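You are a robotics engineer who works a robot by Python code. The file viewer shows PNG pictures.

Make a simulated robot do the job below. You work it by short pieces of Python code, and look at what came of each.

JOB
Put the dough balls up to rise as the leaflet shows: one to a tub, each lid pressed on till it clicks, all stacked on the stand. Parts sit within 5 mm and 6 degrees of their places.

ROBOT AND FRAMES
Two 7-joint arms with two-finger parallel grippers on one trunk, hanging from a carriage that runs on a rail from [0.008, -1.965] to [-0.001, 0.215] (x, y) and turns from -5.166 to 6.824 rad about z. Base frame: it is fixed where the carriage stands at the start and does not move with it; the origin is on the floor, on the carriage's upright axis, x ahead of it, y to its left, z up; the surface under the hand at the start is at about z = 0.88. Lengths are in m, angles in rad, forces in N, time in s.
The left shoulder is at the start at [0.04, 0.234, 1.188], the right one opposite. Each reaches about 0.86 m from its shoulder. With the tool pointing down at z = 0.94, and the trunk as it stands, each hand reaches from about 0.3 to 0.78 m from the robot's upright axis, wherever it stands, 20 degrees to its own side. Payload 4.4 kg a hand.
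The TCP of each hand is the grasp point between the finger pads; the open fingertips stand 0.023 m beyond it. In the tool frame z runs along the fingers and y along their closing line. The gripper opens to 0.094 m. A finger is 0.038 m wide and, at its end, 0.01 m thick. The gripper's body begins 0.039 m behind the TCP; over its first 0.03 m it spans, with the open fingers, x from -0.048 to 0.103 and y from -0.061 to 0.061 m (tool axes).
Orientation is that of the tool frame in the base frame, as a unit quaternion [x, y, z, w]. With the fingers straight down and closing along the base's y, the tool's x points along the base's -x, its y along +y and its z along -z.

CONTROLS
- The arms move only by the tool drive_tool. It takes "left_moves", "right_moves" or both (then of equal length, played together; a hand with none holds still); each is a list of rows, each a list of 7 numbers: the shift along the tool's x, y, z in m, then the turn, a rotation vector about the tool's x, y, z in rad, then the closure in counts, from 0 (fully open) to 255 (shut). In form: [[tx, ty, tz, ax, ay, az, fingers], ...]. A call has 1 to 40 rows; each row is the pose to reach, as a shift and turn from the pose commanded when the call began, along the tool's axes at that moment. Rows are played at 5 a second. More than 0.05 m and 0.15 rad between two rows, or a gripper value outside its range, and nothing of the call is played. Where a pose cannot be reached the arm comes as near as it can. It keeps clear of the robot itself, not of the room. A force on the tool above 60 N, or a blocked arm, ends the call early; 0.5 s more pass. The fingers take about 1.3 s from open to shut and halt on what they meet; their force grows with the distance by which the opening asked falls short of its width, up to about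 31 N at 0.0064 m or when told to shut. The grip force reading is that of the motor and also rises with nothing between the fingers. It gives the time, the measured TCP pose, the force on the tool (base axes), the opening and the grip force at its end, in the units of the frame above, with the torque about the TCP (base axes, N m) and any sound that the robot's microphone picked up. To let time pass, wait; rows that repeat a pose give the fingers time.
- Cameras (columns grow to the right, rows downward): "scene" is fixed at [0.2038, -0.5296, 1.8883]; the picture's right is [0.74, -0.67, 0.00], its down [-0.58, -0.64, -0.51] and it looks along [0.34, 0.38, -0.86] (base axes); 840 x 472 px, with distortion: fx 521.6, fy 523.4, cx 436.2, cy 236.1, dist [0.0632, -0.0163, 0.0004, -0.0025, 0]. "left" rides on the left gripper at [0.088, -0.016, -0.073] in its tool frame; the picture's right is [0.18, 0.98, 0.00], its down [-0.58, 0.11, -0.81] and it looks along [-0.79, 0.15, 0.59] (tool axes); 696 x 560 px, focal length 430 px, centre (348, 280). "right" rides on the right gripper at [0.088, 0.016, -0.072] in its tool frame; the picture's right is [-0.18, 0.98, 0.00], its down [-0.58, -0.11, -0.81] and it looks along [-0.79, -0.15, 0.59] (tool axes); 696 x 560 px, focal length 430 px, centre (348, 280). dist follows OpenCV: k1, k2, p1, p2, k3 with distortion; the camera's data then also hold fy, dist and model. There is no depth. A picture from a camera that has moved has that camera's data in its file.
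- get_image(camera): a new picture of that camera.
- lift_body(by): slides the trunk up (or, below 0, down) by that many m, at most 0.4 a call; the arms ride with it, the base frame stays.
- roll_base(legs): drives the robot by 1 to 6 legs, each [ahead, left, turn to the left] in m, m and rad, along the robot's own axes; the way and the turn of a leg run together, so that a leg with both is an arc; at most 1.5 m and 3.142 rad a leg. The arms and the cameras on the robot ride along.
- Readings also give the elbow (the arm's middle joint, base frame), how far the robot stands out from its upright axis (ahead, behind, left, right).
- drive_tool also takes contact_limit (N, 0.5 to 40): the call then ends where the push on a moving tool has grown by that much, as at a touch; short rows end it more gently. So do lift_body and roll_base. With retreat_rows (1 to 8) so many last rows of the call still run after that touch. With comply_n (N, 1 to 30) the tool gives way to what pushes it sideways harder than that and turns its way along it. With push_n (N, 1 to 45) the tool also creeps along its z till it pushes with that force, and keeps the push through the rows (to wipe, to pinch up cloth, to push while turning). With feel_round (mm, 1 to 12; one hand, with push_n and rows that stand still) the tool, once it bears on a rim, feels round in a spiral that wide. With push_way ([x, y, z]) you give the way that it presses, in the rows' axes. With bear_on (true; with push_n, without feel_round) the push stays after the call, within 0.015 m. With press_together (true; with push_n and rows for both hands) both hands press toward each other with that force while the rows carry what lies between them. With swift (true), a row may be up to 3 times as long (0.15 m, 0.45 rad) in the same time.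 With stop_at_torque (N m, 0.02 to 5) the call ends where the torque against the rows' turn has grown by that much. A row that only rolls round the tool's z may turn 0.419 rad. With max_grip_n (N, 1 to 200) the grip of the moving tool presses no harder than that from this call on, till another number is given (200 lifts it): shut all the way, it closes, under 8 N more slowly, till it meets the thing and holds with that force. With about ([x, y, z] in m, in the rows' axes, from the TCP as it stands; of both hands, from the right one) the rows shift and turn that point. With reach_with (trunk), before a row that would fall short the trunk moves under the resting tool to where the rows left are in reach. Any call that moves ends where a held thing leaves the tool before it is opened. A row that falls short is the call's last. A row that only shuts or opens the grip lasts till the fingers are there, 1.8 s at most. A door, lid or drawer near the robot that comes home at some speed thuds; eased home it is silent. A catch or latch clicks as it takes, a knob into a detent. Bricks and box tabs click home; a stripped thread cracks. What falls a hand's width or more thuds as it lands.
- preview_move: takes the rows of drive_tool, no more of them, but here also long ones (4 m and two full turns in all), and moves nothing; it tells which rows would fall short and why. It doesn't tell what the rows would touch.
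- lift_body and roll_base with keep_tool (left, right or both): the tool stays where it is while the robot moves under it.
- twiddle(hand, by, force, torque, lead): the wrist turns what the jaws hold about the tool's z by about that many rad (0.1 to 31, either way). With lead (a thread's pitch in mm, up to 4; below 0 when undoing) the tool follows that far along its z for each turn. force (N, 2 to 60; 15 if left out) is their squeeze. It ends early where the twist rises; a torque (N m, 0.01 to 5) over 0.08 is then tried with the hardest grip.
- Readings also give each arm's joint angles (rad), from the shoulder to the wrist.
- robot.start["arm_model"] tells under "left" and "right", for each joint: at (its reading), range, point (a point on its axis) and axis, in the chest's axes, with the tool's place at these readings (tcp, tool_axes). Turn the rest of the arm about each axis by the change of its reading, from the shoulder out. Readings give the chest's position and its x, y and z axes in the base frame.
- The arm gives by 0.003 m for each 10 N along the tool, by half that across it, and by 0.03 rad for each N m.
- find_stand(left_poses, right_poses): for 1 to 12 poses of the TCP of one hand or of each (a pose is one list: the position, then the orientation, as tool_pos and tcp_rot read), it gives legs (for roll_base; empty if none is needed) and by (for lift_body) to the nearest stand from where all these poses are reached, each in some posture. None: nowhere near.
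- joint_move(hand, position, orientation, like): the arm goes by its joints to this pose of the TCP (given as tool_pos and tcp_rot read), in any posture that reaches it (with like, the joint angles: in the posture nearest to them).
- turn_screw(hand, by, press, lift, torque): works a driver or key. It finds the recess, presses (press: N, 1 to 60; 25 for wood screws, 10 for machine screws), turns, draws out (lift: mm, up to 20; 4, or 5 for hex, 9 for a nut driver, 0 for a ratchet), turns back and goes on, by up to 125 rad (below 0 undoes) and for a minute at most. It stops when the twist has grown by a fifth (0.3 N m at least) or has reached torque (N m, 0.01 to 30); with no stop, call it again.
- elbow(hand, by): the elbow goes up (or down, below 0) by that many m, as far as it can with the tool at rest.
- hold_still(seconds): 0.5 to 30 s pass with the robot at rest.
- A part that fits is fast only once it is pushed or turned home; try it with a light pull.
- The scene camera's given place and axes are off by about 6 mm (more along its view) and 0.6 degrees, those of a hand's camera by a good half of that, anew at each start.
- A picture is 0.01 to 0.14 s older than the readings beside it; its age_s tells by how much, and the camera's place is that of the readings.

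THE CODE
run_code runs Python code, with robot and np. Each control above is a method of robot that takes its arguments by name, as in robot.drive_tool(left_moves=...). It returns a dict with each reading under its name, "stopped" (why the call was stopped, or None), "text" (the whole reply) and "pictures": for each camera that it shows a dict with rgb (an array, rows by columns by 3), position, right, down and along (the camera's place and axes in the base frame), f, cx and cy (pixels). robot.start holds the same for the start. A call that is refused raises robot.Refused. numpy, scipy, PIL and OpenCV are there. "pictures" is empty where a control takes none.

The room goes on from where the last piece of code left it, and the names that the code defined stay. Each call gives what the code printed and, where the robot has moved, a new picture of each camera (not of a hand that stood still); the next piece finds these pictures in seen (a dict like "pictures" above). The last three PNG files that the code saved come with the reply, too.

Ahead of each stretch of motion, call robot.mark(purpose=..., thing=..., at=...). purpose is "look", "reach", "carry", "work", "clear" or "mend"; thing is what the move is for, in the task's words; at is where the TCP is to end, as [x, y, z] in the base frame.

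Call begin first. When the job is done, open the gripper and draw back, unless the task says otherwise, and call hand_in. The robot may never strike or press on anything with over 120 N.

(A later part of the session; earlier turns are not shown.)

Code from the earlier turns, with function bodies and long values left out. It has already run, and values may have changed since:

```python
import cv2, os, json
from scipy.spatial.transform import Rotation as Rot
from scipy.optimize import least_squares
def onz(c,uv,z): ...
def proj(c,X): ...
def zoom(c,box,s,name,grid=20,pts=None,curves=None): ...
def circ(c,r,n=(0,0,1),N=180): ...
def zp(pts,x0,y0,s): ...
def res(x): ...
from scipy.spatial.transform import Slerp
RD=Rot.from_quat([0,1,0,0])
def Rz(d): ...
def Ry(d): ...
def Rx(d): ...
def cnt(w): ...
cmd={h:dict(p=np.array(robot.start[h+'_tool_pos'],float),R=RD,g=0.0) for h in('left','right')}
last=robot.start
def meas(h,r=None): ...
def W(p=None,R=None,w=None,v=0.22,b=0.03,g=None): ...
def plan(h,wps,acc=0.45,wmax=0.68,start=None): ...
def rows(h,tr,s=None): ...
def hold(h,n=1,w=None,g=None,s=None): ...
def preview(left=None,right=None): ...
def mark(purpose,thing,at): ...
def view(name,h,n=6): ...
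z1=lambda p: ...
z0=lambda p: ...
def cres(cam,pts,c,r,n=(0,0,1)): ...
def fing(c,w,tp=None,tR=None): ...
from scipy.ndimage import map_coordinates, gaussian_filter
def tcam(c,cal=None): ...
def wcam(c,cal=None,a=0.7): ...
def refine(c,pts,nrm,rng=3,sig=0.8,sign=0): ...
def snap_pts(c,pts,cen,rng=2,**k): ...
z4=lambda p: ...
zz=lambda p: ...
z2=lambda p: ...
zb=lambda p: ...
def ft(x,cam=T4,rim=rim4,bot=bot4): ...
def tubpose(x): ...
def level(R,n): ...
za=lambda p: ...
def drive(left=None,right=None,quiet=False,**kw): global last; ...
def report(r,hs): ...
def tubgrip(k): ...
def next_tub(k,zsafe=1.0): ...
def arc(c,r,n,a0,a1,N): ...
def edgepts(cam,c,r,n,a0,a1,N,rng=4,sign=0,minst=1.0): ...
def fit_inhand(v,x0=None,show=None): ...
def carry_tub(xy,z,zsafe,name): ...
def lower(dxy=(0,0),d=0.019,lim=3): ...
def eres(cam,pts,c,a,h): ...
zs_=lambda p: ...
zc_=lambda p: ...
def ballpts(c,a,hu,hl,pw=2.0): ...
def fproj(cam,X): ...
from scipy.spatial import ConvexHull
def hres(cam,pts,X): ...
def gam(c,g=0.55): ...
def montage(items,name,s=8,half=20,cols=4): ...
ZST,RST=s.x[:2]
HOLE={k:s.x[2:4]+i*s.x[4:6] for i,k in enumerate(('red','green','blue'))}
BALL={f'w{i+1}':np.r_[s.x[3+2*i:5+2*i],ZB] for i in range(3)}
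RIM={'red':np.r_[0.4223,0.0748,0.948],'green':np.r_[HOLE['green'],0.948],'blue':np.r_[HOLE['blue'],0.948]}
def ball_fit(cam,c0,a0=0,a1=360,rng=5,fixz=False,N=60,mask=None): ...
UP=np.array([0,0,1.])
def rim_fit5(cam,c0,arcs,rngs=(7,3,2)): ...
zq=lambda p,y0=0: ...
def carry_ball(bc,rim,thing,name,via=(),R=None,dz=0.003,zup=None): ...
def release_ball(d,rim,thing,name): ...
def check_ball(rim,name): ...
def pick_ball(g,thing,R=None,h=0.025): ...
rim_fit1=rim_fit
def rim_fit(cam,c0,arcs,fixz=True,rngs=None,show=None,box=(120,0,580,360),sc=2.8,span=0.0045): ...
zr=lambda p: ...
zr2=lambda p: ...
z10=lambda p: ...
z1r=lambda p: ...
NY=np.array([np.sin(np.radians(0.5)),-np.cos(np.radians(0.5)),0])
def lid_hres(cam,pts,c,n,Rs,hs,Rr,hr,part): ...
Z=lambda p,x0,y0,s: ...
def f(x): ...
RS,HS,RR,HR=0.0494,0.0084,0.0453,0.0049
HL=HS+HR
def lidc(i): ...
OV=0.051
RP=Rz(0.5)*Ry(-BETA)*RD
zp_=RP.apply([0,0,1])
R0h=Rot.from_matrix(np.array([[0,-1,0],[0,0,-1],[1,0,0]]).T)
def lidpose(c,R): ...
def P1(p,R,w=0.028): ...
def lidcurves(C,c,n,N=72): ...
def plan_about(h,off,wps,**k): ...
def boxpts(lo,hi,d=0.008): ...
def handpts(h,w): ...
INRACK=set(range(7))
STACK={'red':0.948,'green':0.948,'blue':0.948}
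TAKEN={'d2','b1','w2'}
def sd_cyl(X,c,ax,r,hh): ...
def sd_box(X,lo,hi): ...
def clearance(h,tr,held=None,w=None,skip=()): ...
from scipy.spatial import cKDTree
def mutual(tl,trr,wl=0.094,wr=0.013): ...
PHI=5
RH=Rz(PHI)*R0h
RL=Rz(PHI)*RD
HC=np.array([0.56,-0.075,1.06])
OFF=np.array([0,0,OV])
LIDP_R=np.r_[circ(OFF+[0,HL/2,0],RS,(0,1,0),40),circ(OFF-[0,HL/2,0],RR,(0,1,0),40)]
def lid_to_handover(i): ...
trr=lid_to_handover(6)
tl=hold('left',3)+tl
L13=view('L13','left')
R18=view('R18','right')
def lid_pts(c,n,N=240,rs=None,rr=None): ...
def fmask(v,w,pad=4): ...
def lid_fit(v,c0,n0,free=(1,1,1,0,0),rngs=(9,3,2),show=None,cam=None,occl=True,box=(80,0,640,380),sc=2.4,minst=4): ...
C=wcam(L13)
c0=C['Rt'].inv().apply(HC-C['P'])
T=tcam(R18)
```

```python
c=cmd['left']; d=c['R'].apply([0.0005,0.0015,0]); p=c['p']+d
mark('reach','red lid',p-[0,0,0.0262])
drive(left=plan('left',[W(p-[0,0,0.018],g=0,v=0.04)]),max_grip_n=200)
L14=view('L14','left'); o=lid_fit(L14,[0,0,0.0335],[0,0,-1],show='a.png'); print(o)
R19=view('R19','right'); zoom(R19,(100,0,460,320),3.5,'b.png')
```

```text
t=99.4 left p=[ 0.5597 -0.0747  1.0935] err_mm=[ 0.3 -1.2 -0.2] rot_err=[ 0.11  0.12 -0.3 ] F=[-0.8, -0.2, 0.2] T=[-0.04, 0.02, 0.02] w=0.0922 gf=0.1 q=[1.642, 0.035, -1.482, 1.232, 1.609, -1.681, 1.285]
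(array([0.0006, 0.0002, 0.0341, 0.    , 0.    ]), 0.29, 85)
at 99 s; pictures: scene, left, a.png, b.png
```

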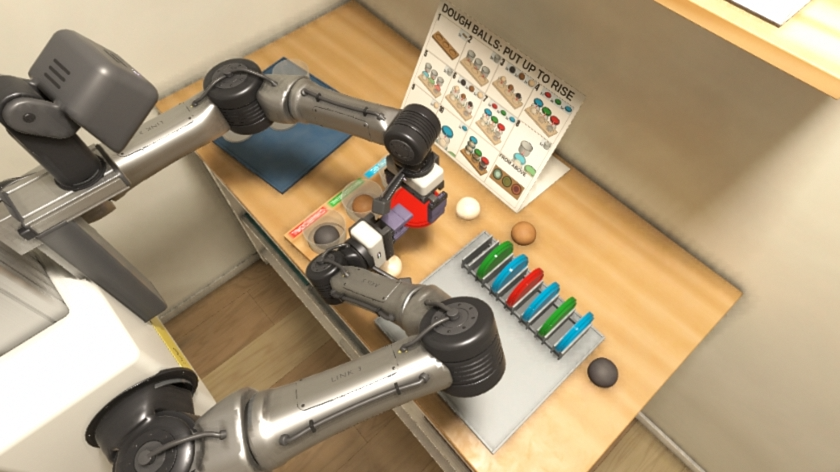

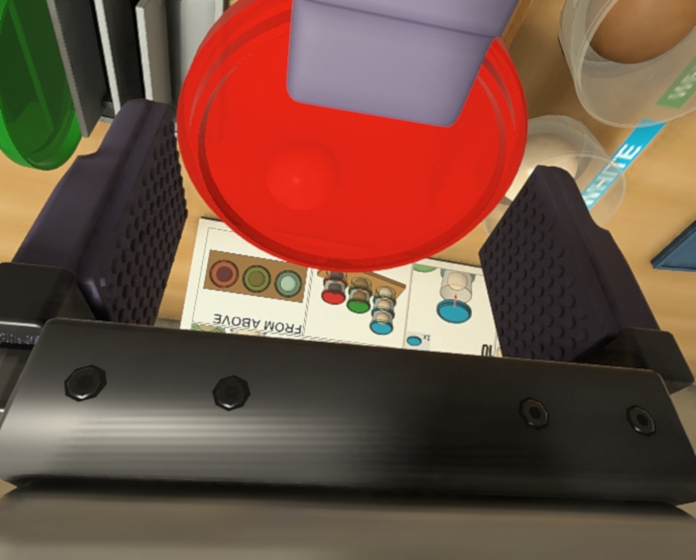

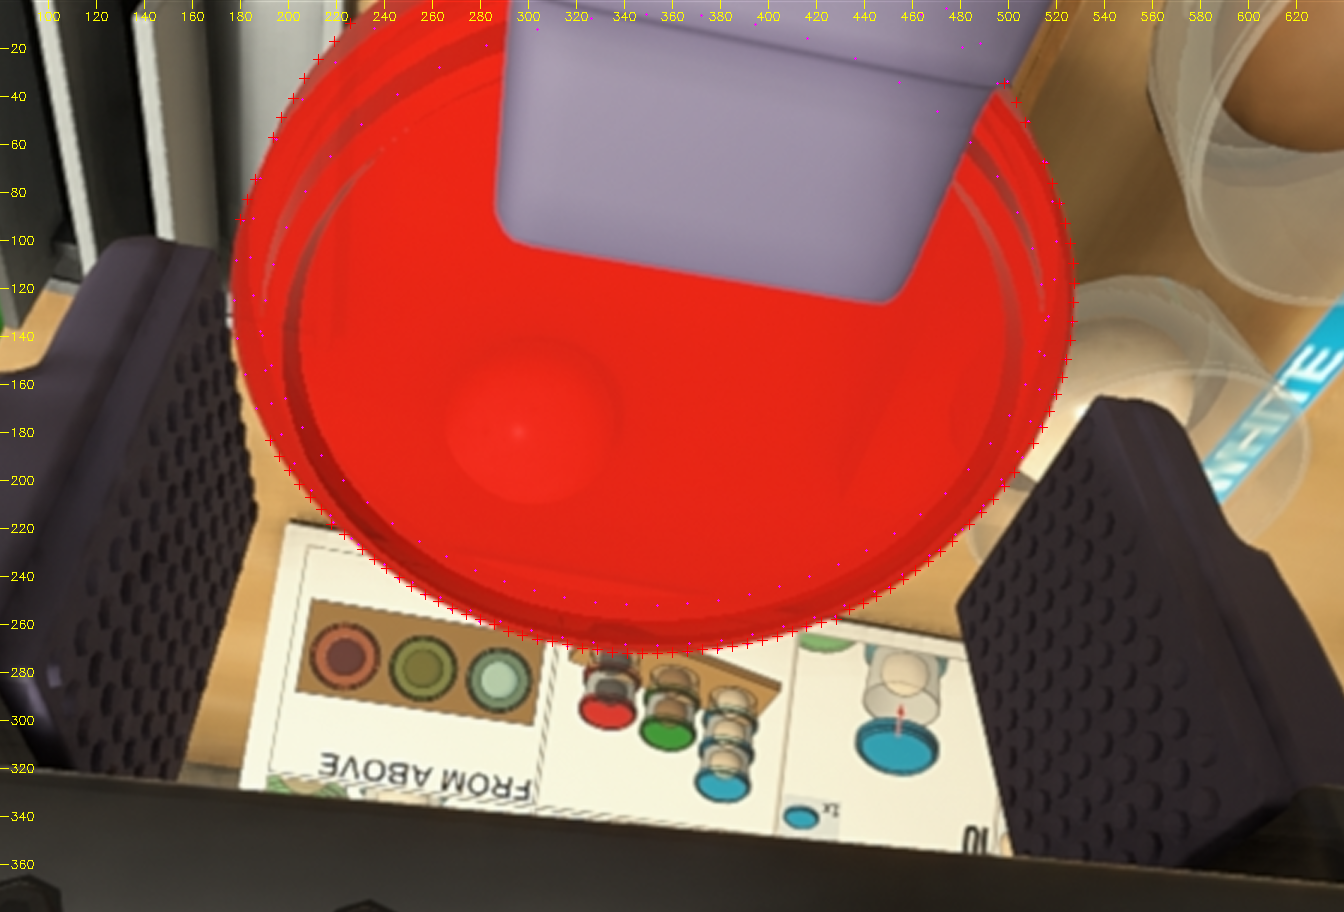

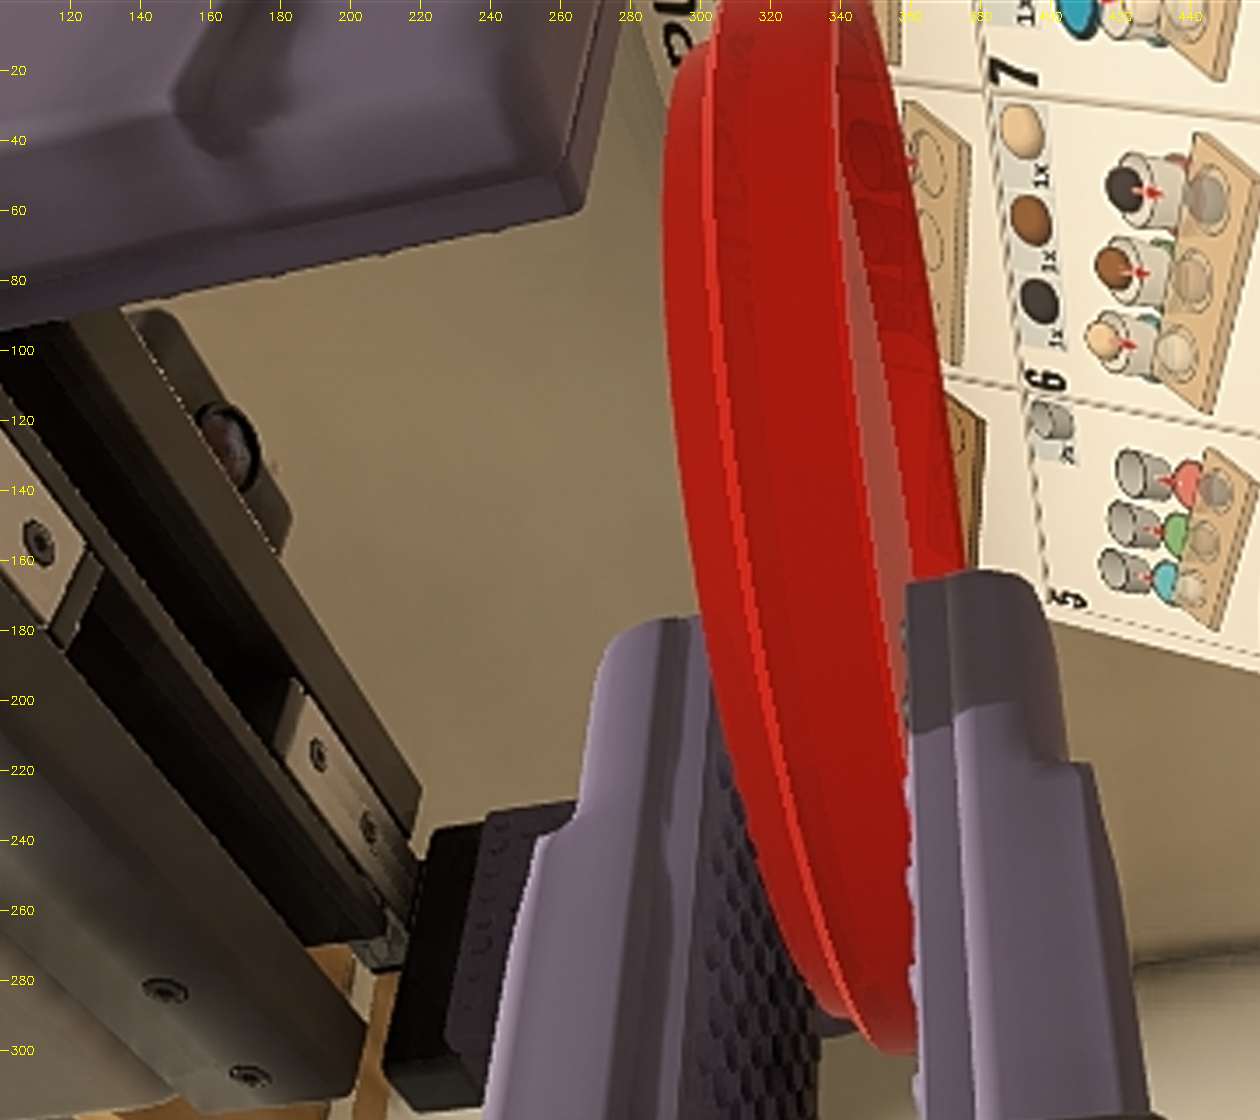

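```python
drive(left=hold('left',1,w=0.087)+hold('left',1,g=0))
c=cmd['left']; p=c['p']+c['R'].apply([0.0004,0.0001,0.0088])
drive(left=plan('left',[W(p,v=0.01)]),contact_limit=2.5)
L15=view('L15','left'); o=lid_fit(L15,[0,0,0.0253],[0,0,-1],show='a.png'); print(o)
R20=view('R20','right'); zoom(R20,(100,0,460,320),3.5,'b.png')
print(last['right_wrist_force'],last['right_torque'])
```

```text
t=100.5 left p=[ 0.5597 -0.0747  1.0934] err_mm=[ 0.3 -1.2 -0.3] rot_err=[ 0.11  0.12 -0.3 ] F=[0.2, -0.6, 0.0] T=[0.01, 0.02, -0.03] w=0.0941 gf=0.1 q=[1.642, 0.035, -1.482, 1.232, 1.609, -1.681, 1.285]
t=101.9 left p=[ 0.5601 -0.0739  1.0842] err_mm=[ 1.1 -0.4 -0.7] rot_err=[ 0.22  0.12 -0.19] F=[0.3, 0.2, 2.2] T=[0.02, 0.04, 0.04] w=0.0941 gf=0.0 q=[1.63, 0.037, -1.487, 1.236, 1.6, -1.672, 1.288]
(array([0.0004, 0.    , 0.0267, 0.    , 0.    ]), 0.45, 69)
[0.0, 0.4, -2.3] [-0.02, 0.1, -0.02]
at 102 s; pictures: scene, left, a.png, b.png
```

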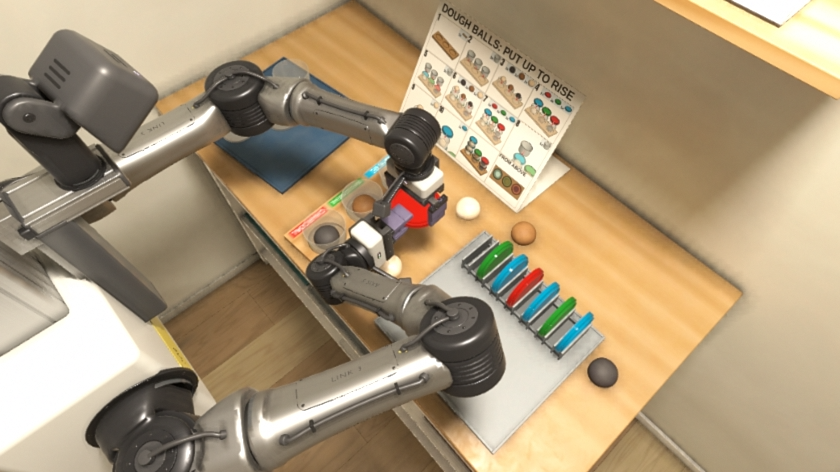

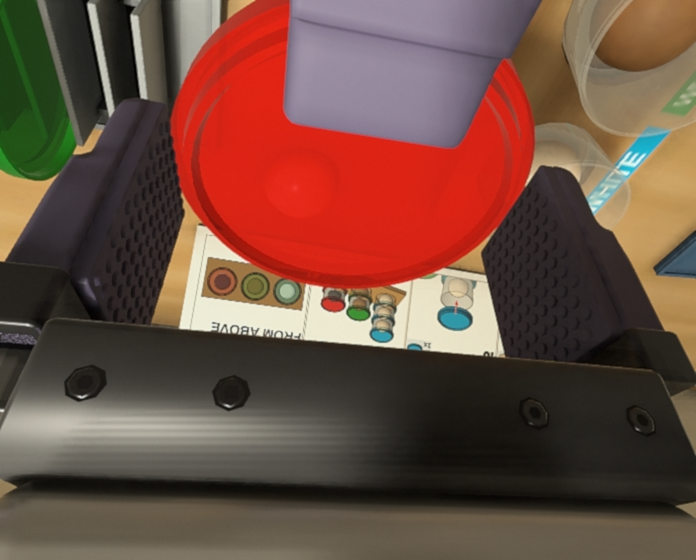

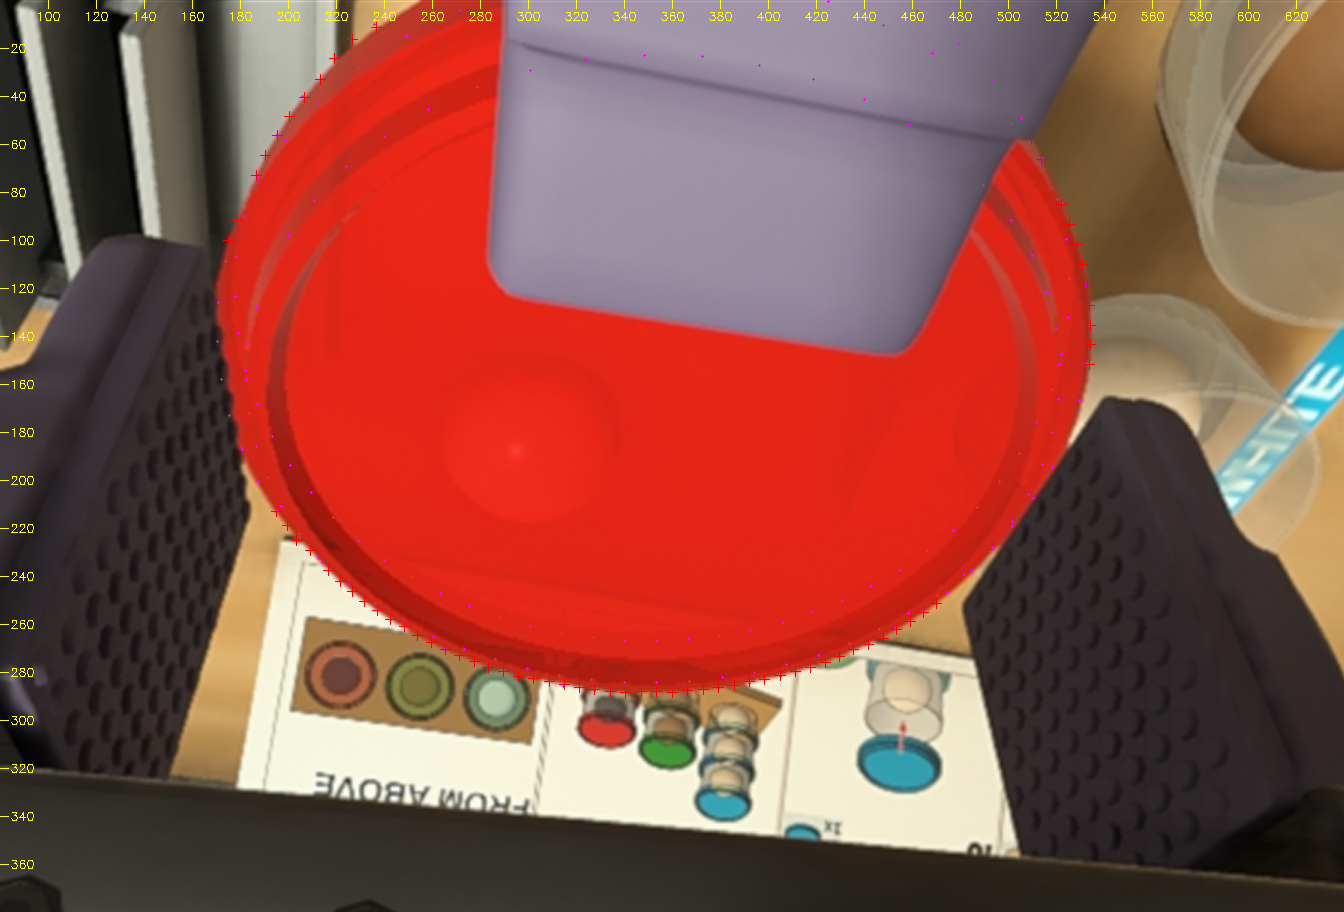

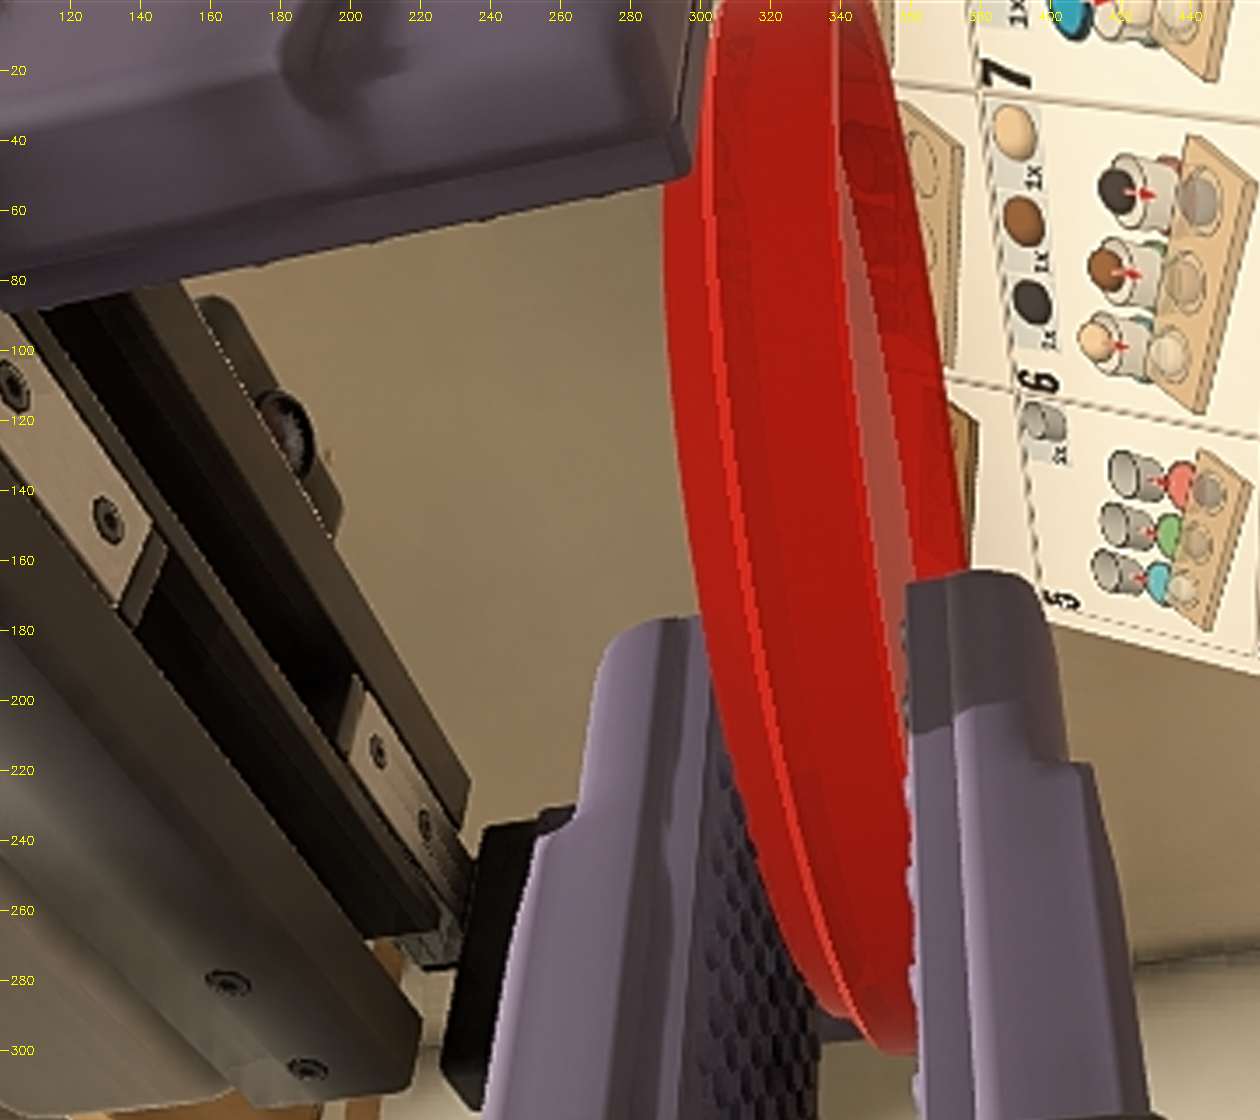

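```python
drive(left=hold('left',1,g=255),max_grip_n=20)
L16=view('L16','left'); o=lid_fit(L16,[0,0,0.0267],[0,0,-1],show='a.png'); print(o, lid_fit(L16,o[0][:3],[0,0,-1],free=(1,1,1,1,1)))
print(last['right_wrist_force'],last['right_torque'])
```

```text
t=102.9 left p=[ 0.5602 -0.074   1.0843] err_mm=[ 1.2 -0.5 -0.6] rot_err=[ 0.34  0.13 -0.19] F=[0.0, 0.1, 2.1] T=[0.02, 0.05, 0.02] w=0.0897 gf=18.4 q=[1.63, 0.035, -1.487, 1.234, 1.6, -1.676, 1.286]
(array([0.0004, 0.0002, 0.0271, 0.    , 0.    ]), 0.5, 65) (array([ 0.0004,  0.0001,  0.0264, -0.0251,  0.002 ]), 0.25, 64)
[-0.6, 0.3, -2.9] [-0.03, 0.08, 0.0]
at 103 s; pictures: scene, left, a.png
```

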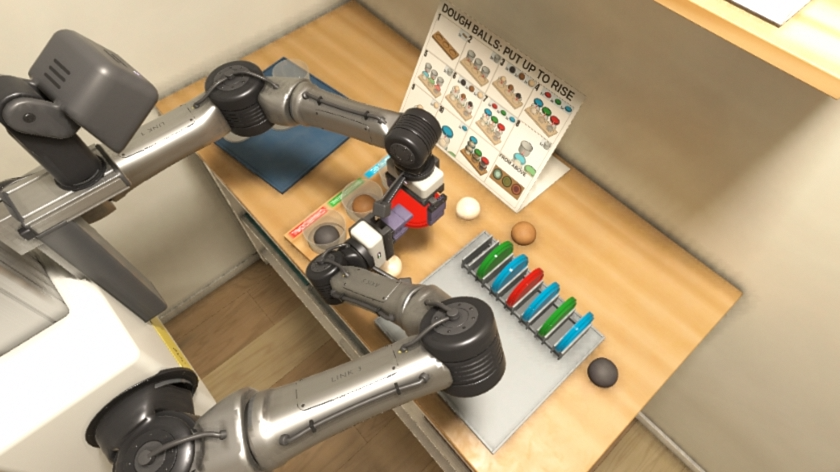

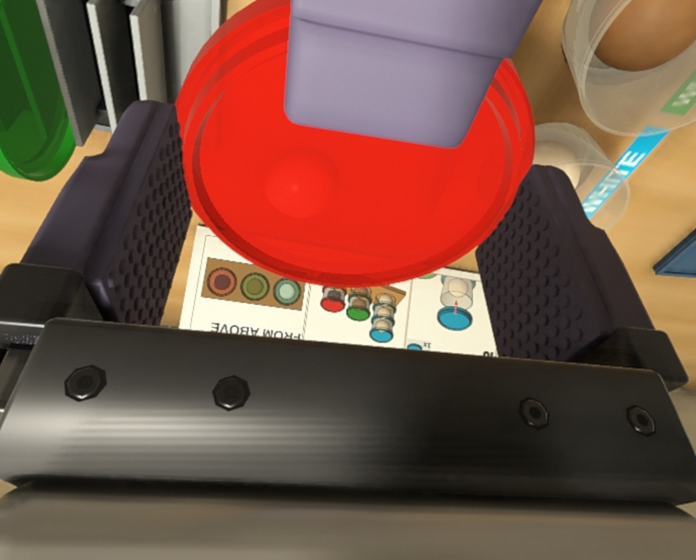

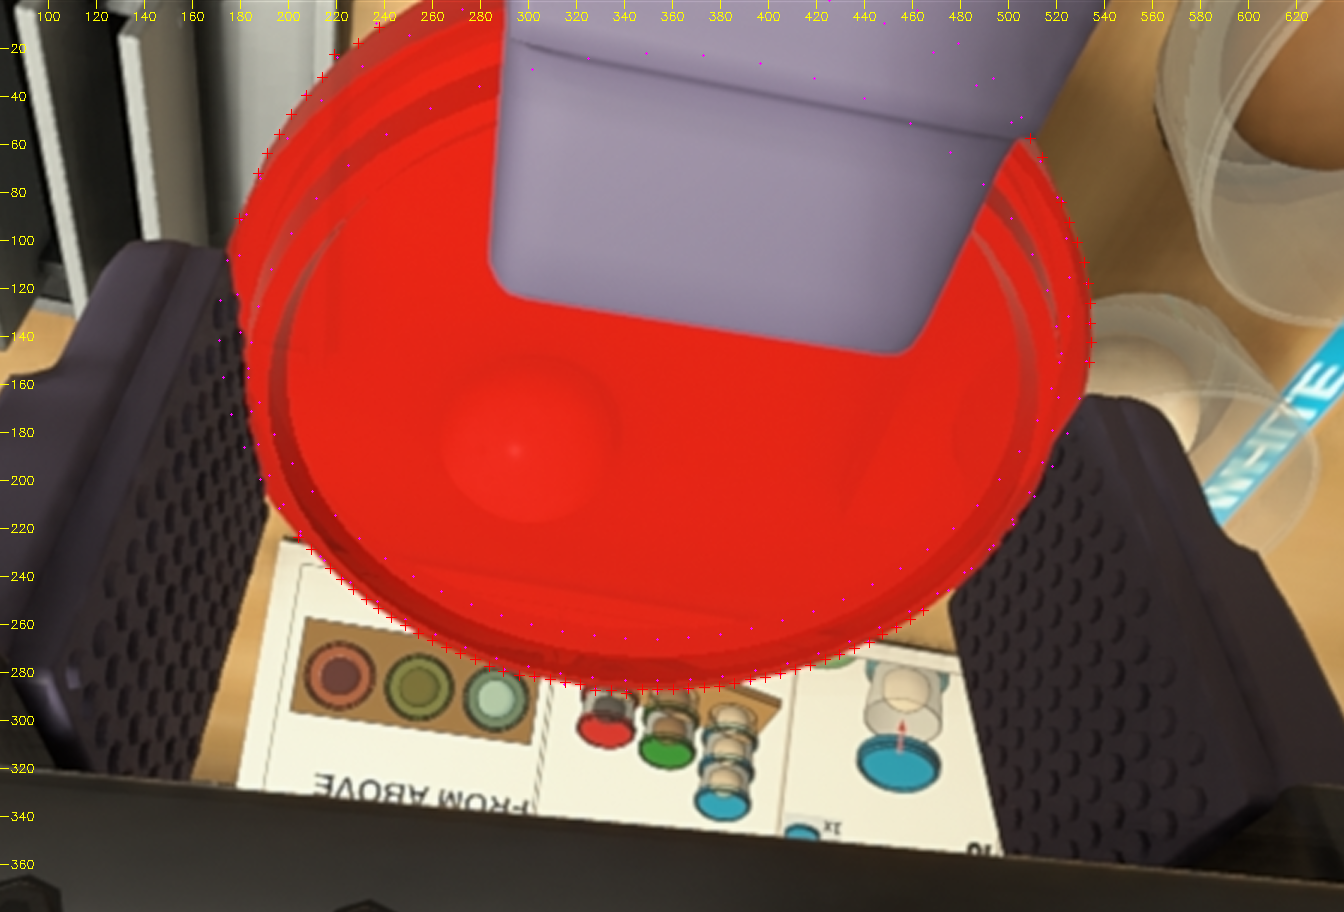

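```python
LIDP_L=lid_pts([0,0,0.0267],[0,0,-1],30)
def mutual(tl,trr,wl=0.094,wr=0.013,hl=None,hr=None):
    N=max(len(tl),len(trr)); tl=tl+[tl[-1]]*(N-len(tl)); trr=trr+[trr[-1]]*(N-len(trr)); A=handpts('left',wl);B=handpts('right',wr)
    if hl is not None: A=np.r_[A,hl]
    if hr is not None: B=np.r_[B,hr]
    return [round(float(cKDTree(a['p']+a['R'].apply(A)).query(b['p']+b['R'].apply(B))[0].min()),3) for a,b in zip(tl,trr)]
def right_leave(end,Rend,w):
    c=cmd['right']; z=c['R'].apply([0,0,1]); p1=c['p']-z*0.036
    s=dict(c); s['g']=cnt(0.028)
    return plan('right',[W(p1,v=0.1,b=0.008),W(p1+[0.0,-0.06,0.005],Slerp([0,1],Rot.concatenate([c['R'],Rend]))(0.2),b=0.025),W(end,Rend,w=w)],start=s)
pre=lidpose(lidc(5),RP)-zp_*0.04
trr=right_leave(pre,RP,0.028)
LOOK=np.r_[RIM['red'][:2]+[-0.012,-0.085],1.01]
tl=hold('left',6)+plan('left',[W(LOOK+[0.07,0.02,0.045],b=0.04),W(LOOK,v=0.15)])
print(clearance('right',trr,w=0.028),clearance('left',tl,LIDP_L)); print(mutual(tl,trr,0.09,0.028,LIDP_L)); preview(left=tl,right=trr)
```

```text
{'lid4': (0.02, 17), 'lid5': (0.02, 17)} {'red': (0.029, 13)}
[0.007, 0.008, 0.016, 0.015, 0.006, 0.004, 0.013, 0.024, 0.023, 0.029, 0.032, 0.035, 0.046, 0.063, 0.084, 0.102, 0.108, 0.11]
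18 rows: every row is in reach
at 103 s; pictures: scene
```

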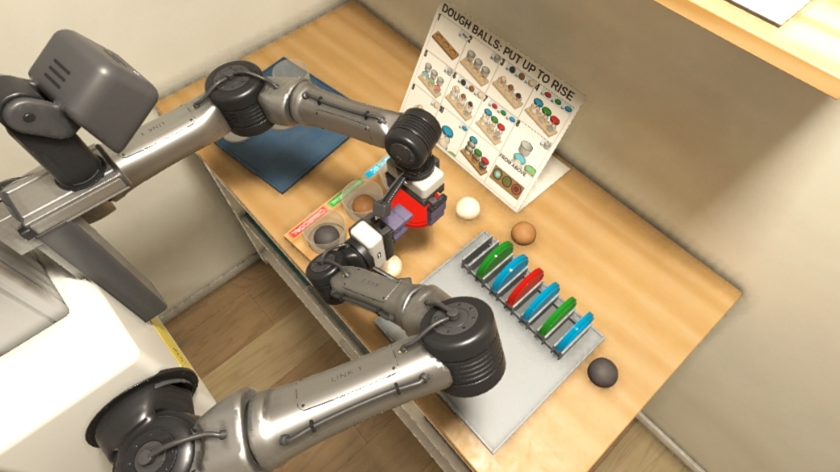

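```python
def right_leave(end,Rend,w,via=()):
    c=cmd['right']; z=c['R'].apply([0,0,1]); p1=c['p']-z*0.036
    s=dict(c); s['g']=cnt(0.028)
    return plan('right',[W(p1,v=0.1,b=0.008),W(p1+[0.0,-0.06,-0.005],b=0.025)]+list(via)+[W(end,Rend,w=w)],start=s)
trr=right_leave(pre,RP,0.028)
tl=hold('left',6)+plan('left',[W(LOOK+[0.08,0.02,0.05],b=0.04),W(LOOK,v=0.15)])
m=mutual(tl,trr,0.09,0.028,LIDP_L); print(clearance('right',trr,w=0.028),m); r=preview(left=tl,right=trr)
assert min(m[3:])>0.011 and 'every row is in reach' in r['text']
mark('clear','red lid',cmd['right']['p']-RH.apply([0,0,0.036]))
drive(right=hold('right',1,w=0.028))
v=view('L17','left'); x17=lid_fit(v,[0,0,0.0267],[0,0,-1],free=(1,1,1,1,1)); print(x17)
assert abs(x17[0][2]-0.0267)<0.003
mark('carry','red lid',np.r_[RIM['red'][:2],0.975])
drive(left=tl,right=trr)
L18=view('L18','left'); x18=lid_fit(L18,[0,0,0.0267],[0,0,-1],free=(1,1,1,1,1),show='b.png'); print(x18)
C=wcam(L18); zoom(L18,(380,0,696,260),4,'a.png',curves=[proj(C,circ(RIM['red'],0.0466,N=90)),proj(C,circ(RIM['red'],0.0443,N=90))])
```

```text
{'lid4': (0.02, 18), 'lid5': (0.02, 18)} [0.006, 0.009, 0.018, 0.026, 0.022, 0.017, 0.021, 0.036, 0.034, 0.037, 0.034, 0.034, 0.037, 0.049, 0.066, 0.086, 0.103, 0.108, 0.11]
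19 rows: every row is in reach
t=103.8 right p=[ 0.5085 -0.0795  1.0605] err_mm=[-0.7 -0.1  0.5] rot_err=[0.16 0.18 0.1 ] F=[0.7, 0.7, 0.6] T=[0.02, -0.04, -0.03] w=0.0282 gf=0.1 q=[1.723, 0.452, -2.173, 2.248, -0.166, -1.709, 0.508]
(array([ 0.0004,  0.0001,  0.0264, -0.0282,  0.0013]), 0.19, 60)
t=108.1 left p=[ 0.4139 -0.012   1.0094] err_mm=[ 0.1 -1.5 -0.6] rot_err=[ 0.34  0.13 -0.19] F=[-0.1, -0.1, 0.3] T=[-0.01, -0.02, -0.02] w=0.0897 gf=18.2 q=[1.515, 0.3, -1.562, 1.944, 1.52, -1.585, 1.726]
t=108.1 right p=[ 0.589  -0.2263  1.0116] err_mm=[ 0.4 -0.5  0.1] rot_err=[ 0.11  0.09 -0.1 ] F=[-0.1, -0.7, 0.0] T=[-0.02, -0.03, 0.01] w=0.0282 gf=0.0 q=[1.33, 0.838, -1.386, 1.906, 0.885, -1.325, 1.096]
(array([ 0.0003,  0.0001,  0.0262, -0.0329,  0.001 ]), 0.01, 71)
at 108 s; pictures: scene, right, left, b.png, a.png
```

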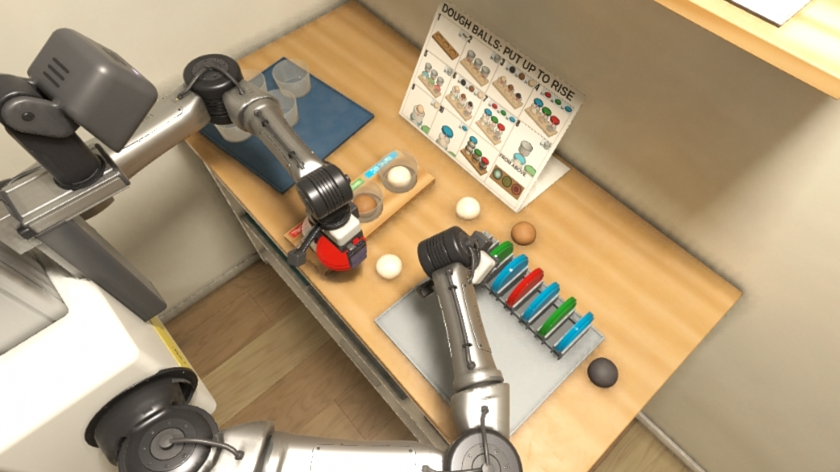

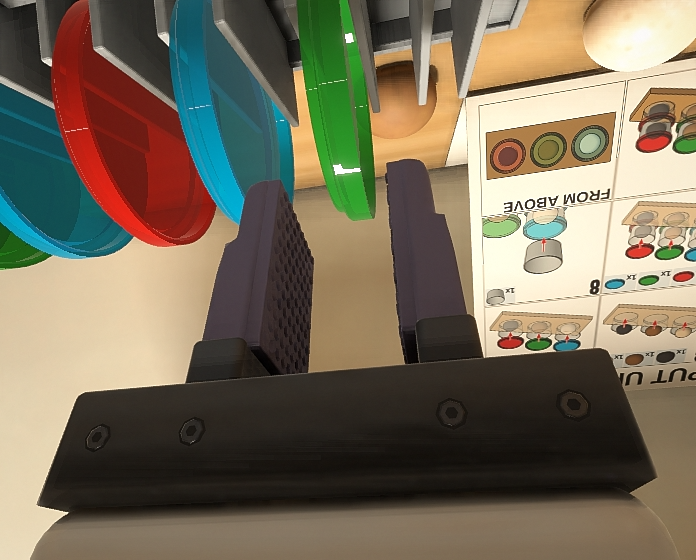

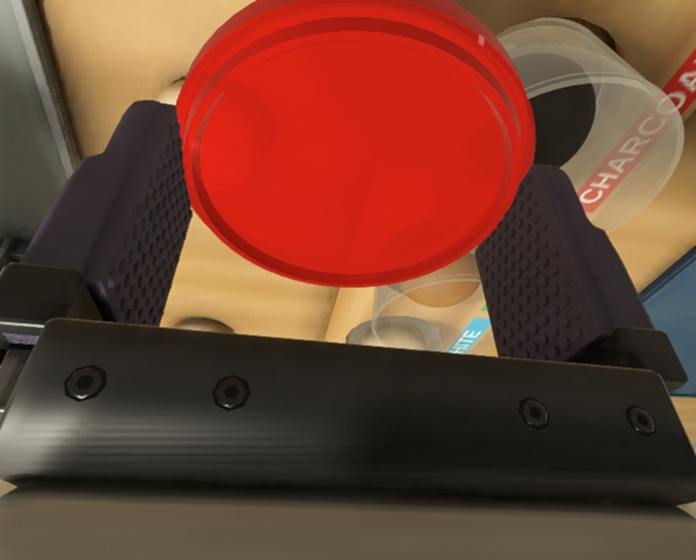

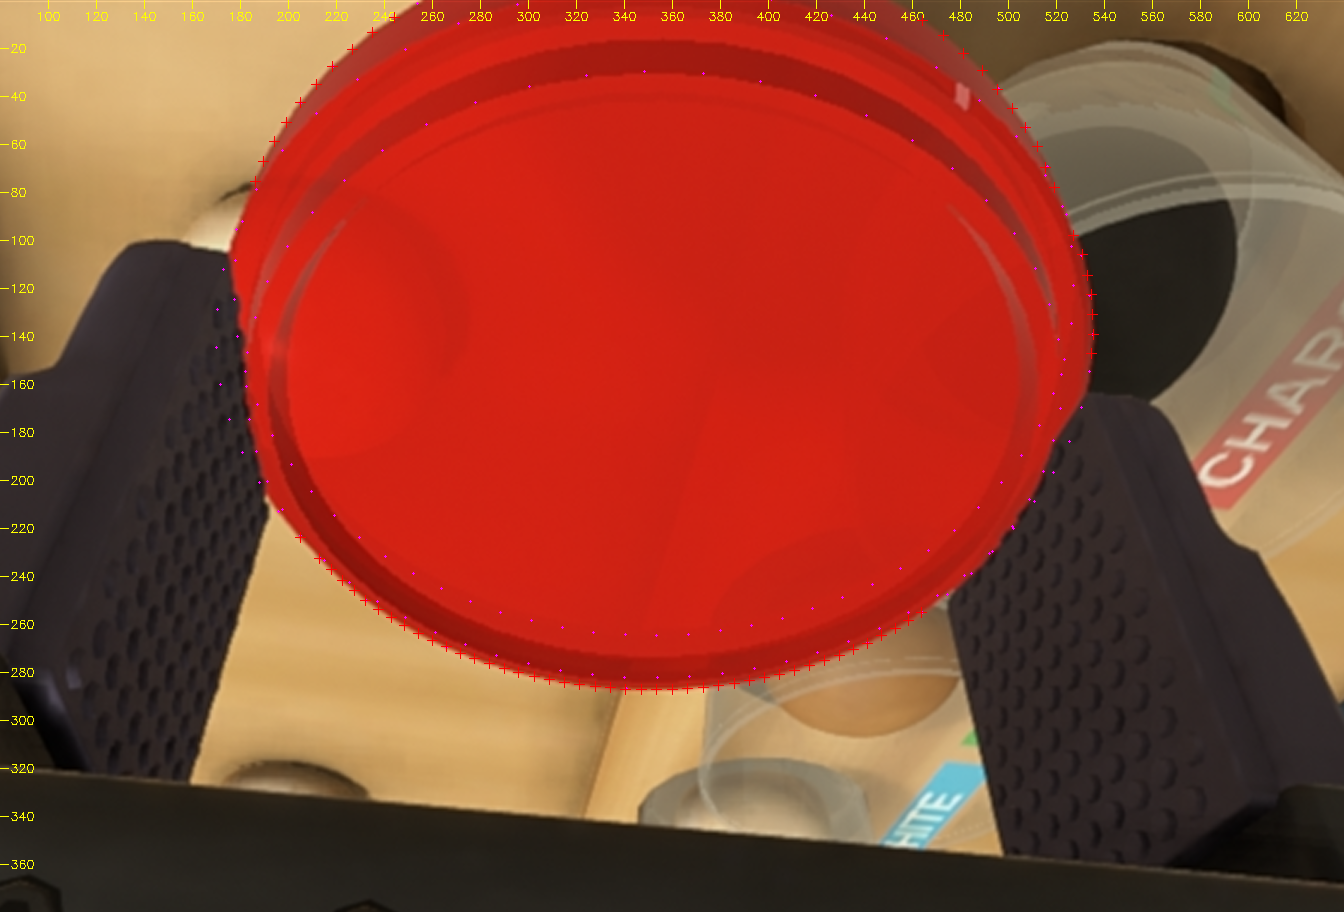

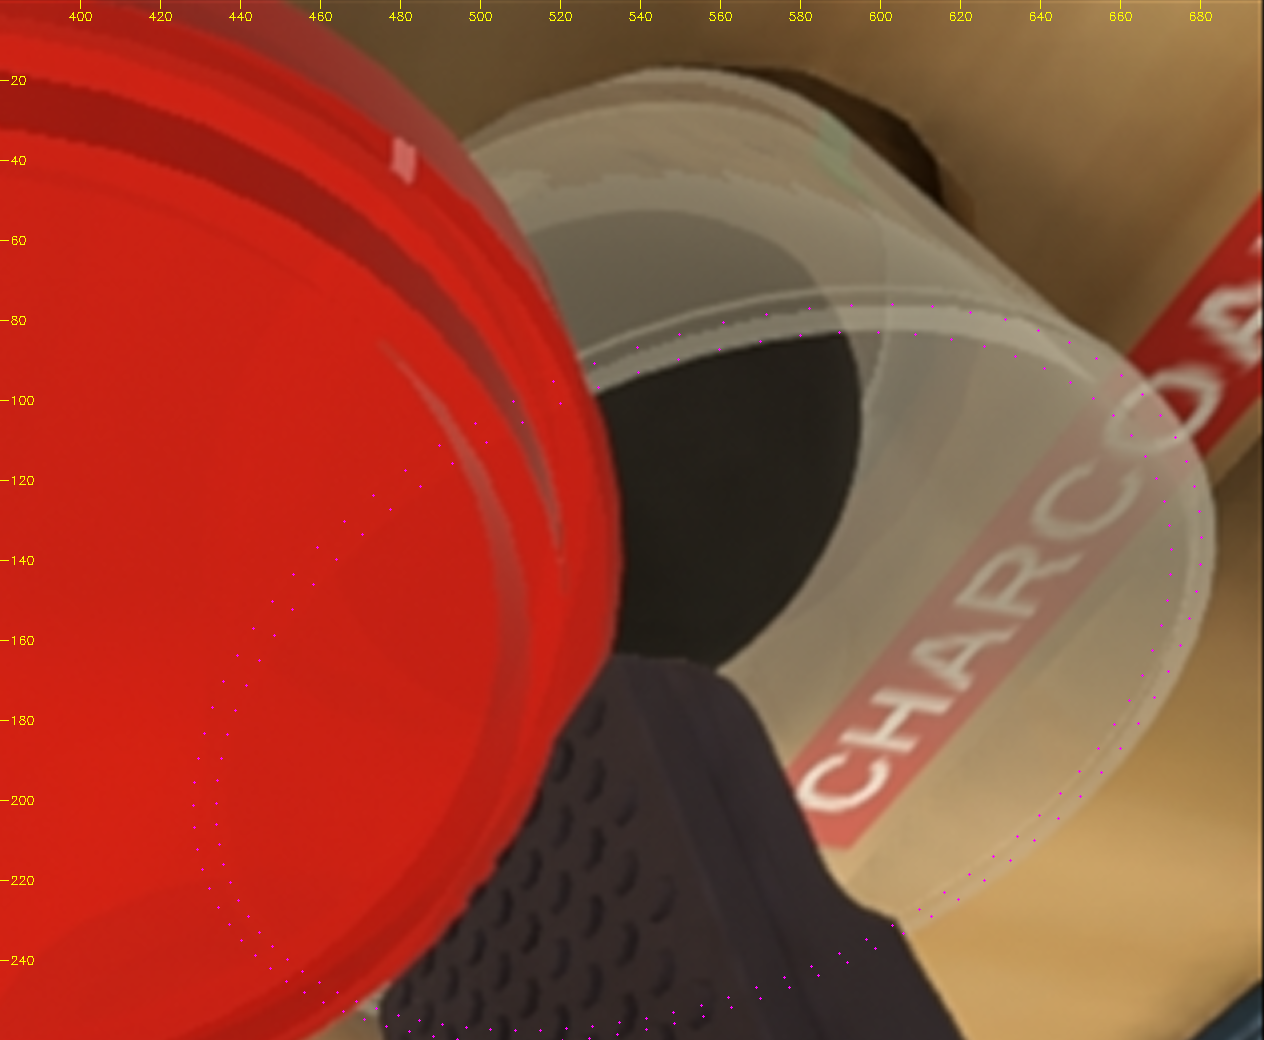

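```python
ARC_L=[(0.0443,140,200,1),(0.0466,35,125,0)]
o=rim_fit1(C,RIM['red']+[0,0.001,0],ARC_L,True,rngs=(4,2.5,2),show='a.png',box=(380,0,696,260),sc=4); print(o,rim_fit1(C,o[0],ARC_L,False,rngs=(2.5,2)))
print('label corner',onz(C,zp([(846,853)],380,0,4)[0],ZST+0.001))
rimw=o[0]; lab0=onz(C,zp([(846,853)],380,0,4)[0],ZST+0.001)
lc=x18[0][:3]
tgt=np.r_[rimw[:2]-RL.apply(lc)[:2],rimw[2]+0.004+HL/2+lc[2]]+np.r_[(cmd['left']['p']-C['P'])[:2]*0.5,0]; print(tgt)
drive(left=plan('left',[W(tgt+[0,-0.004,0.014],v=0.12,b=0.012),W(tgt,v=0.04)]))
L19=view('L19','left'); C=wcam(L19); print('lid world',C['P']+C['Rt'].apply(lc))
zoom(L19,(100,0,696,380),2.3,'b.png',curves=[proj(C,circ(rimw,0.0466,N=90))],pts=[proj(C,lab0)])
def enh(v,box,s,name,**k):
    im=v['rgb'].astype(float); g=im[...,0]+2*im[...,1]+2*im[...,2]; hp=gaussian_filter(g,0.8)-gaussian_filter(g,5); e=np.clip(128+hp*12,0,255).astype(np.uint8)
    zoom(np.dstack([e]*3),box,s,name,**k)
enh(L19,(150,0,560,300),3,'c.png',curves=[proj(C,circ(rimw,0.0466,N=45))])
```

```text
(array([0.4253, 0.0756, 0.948 ]), 0.04, 40) (array([0.4253, 0.0757, 0.9479]), 0.04, 40)
label corner [0.4679 0.1518 0.9013]
[0.4256 0.0758 0.9848]
t=109.9 left p=[0.4262 0.0753 0.9845] err_mm=[ 0.6 -0.5 -0.3] rot_err=[ 0.22  0.12 -0.19] F=[0.6, -0.1, -0.3] T=[0.03, -0.02, 0.02] w=0.0897 gf=18.4 q=[1.468, 0.536, -1.581, 2.047, 1.466, -1.559, 1.597]
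lid world [0.4254 0.0758 0.9586]
at 110 s; pictures: scene, left, a.png, b.png, c.png
```

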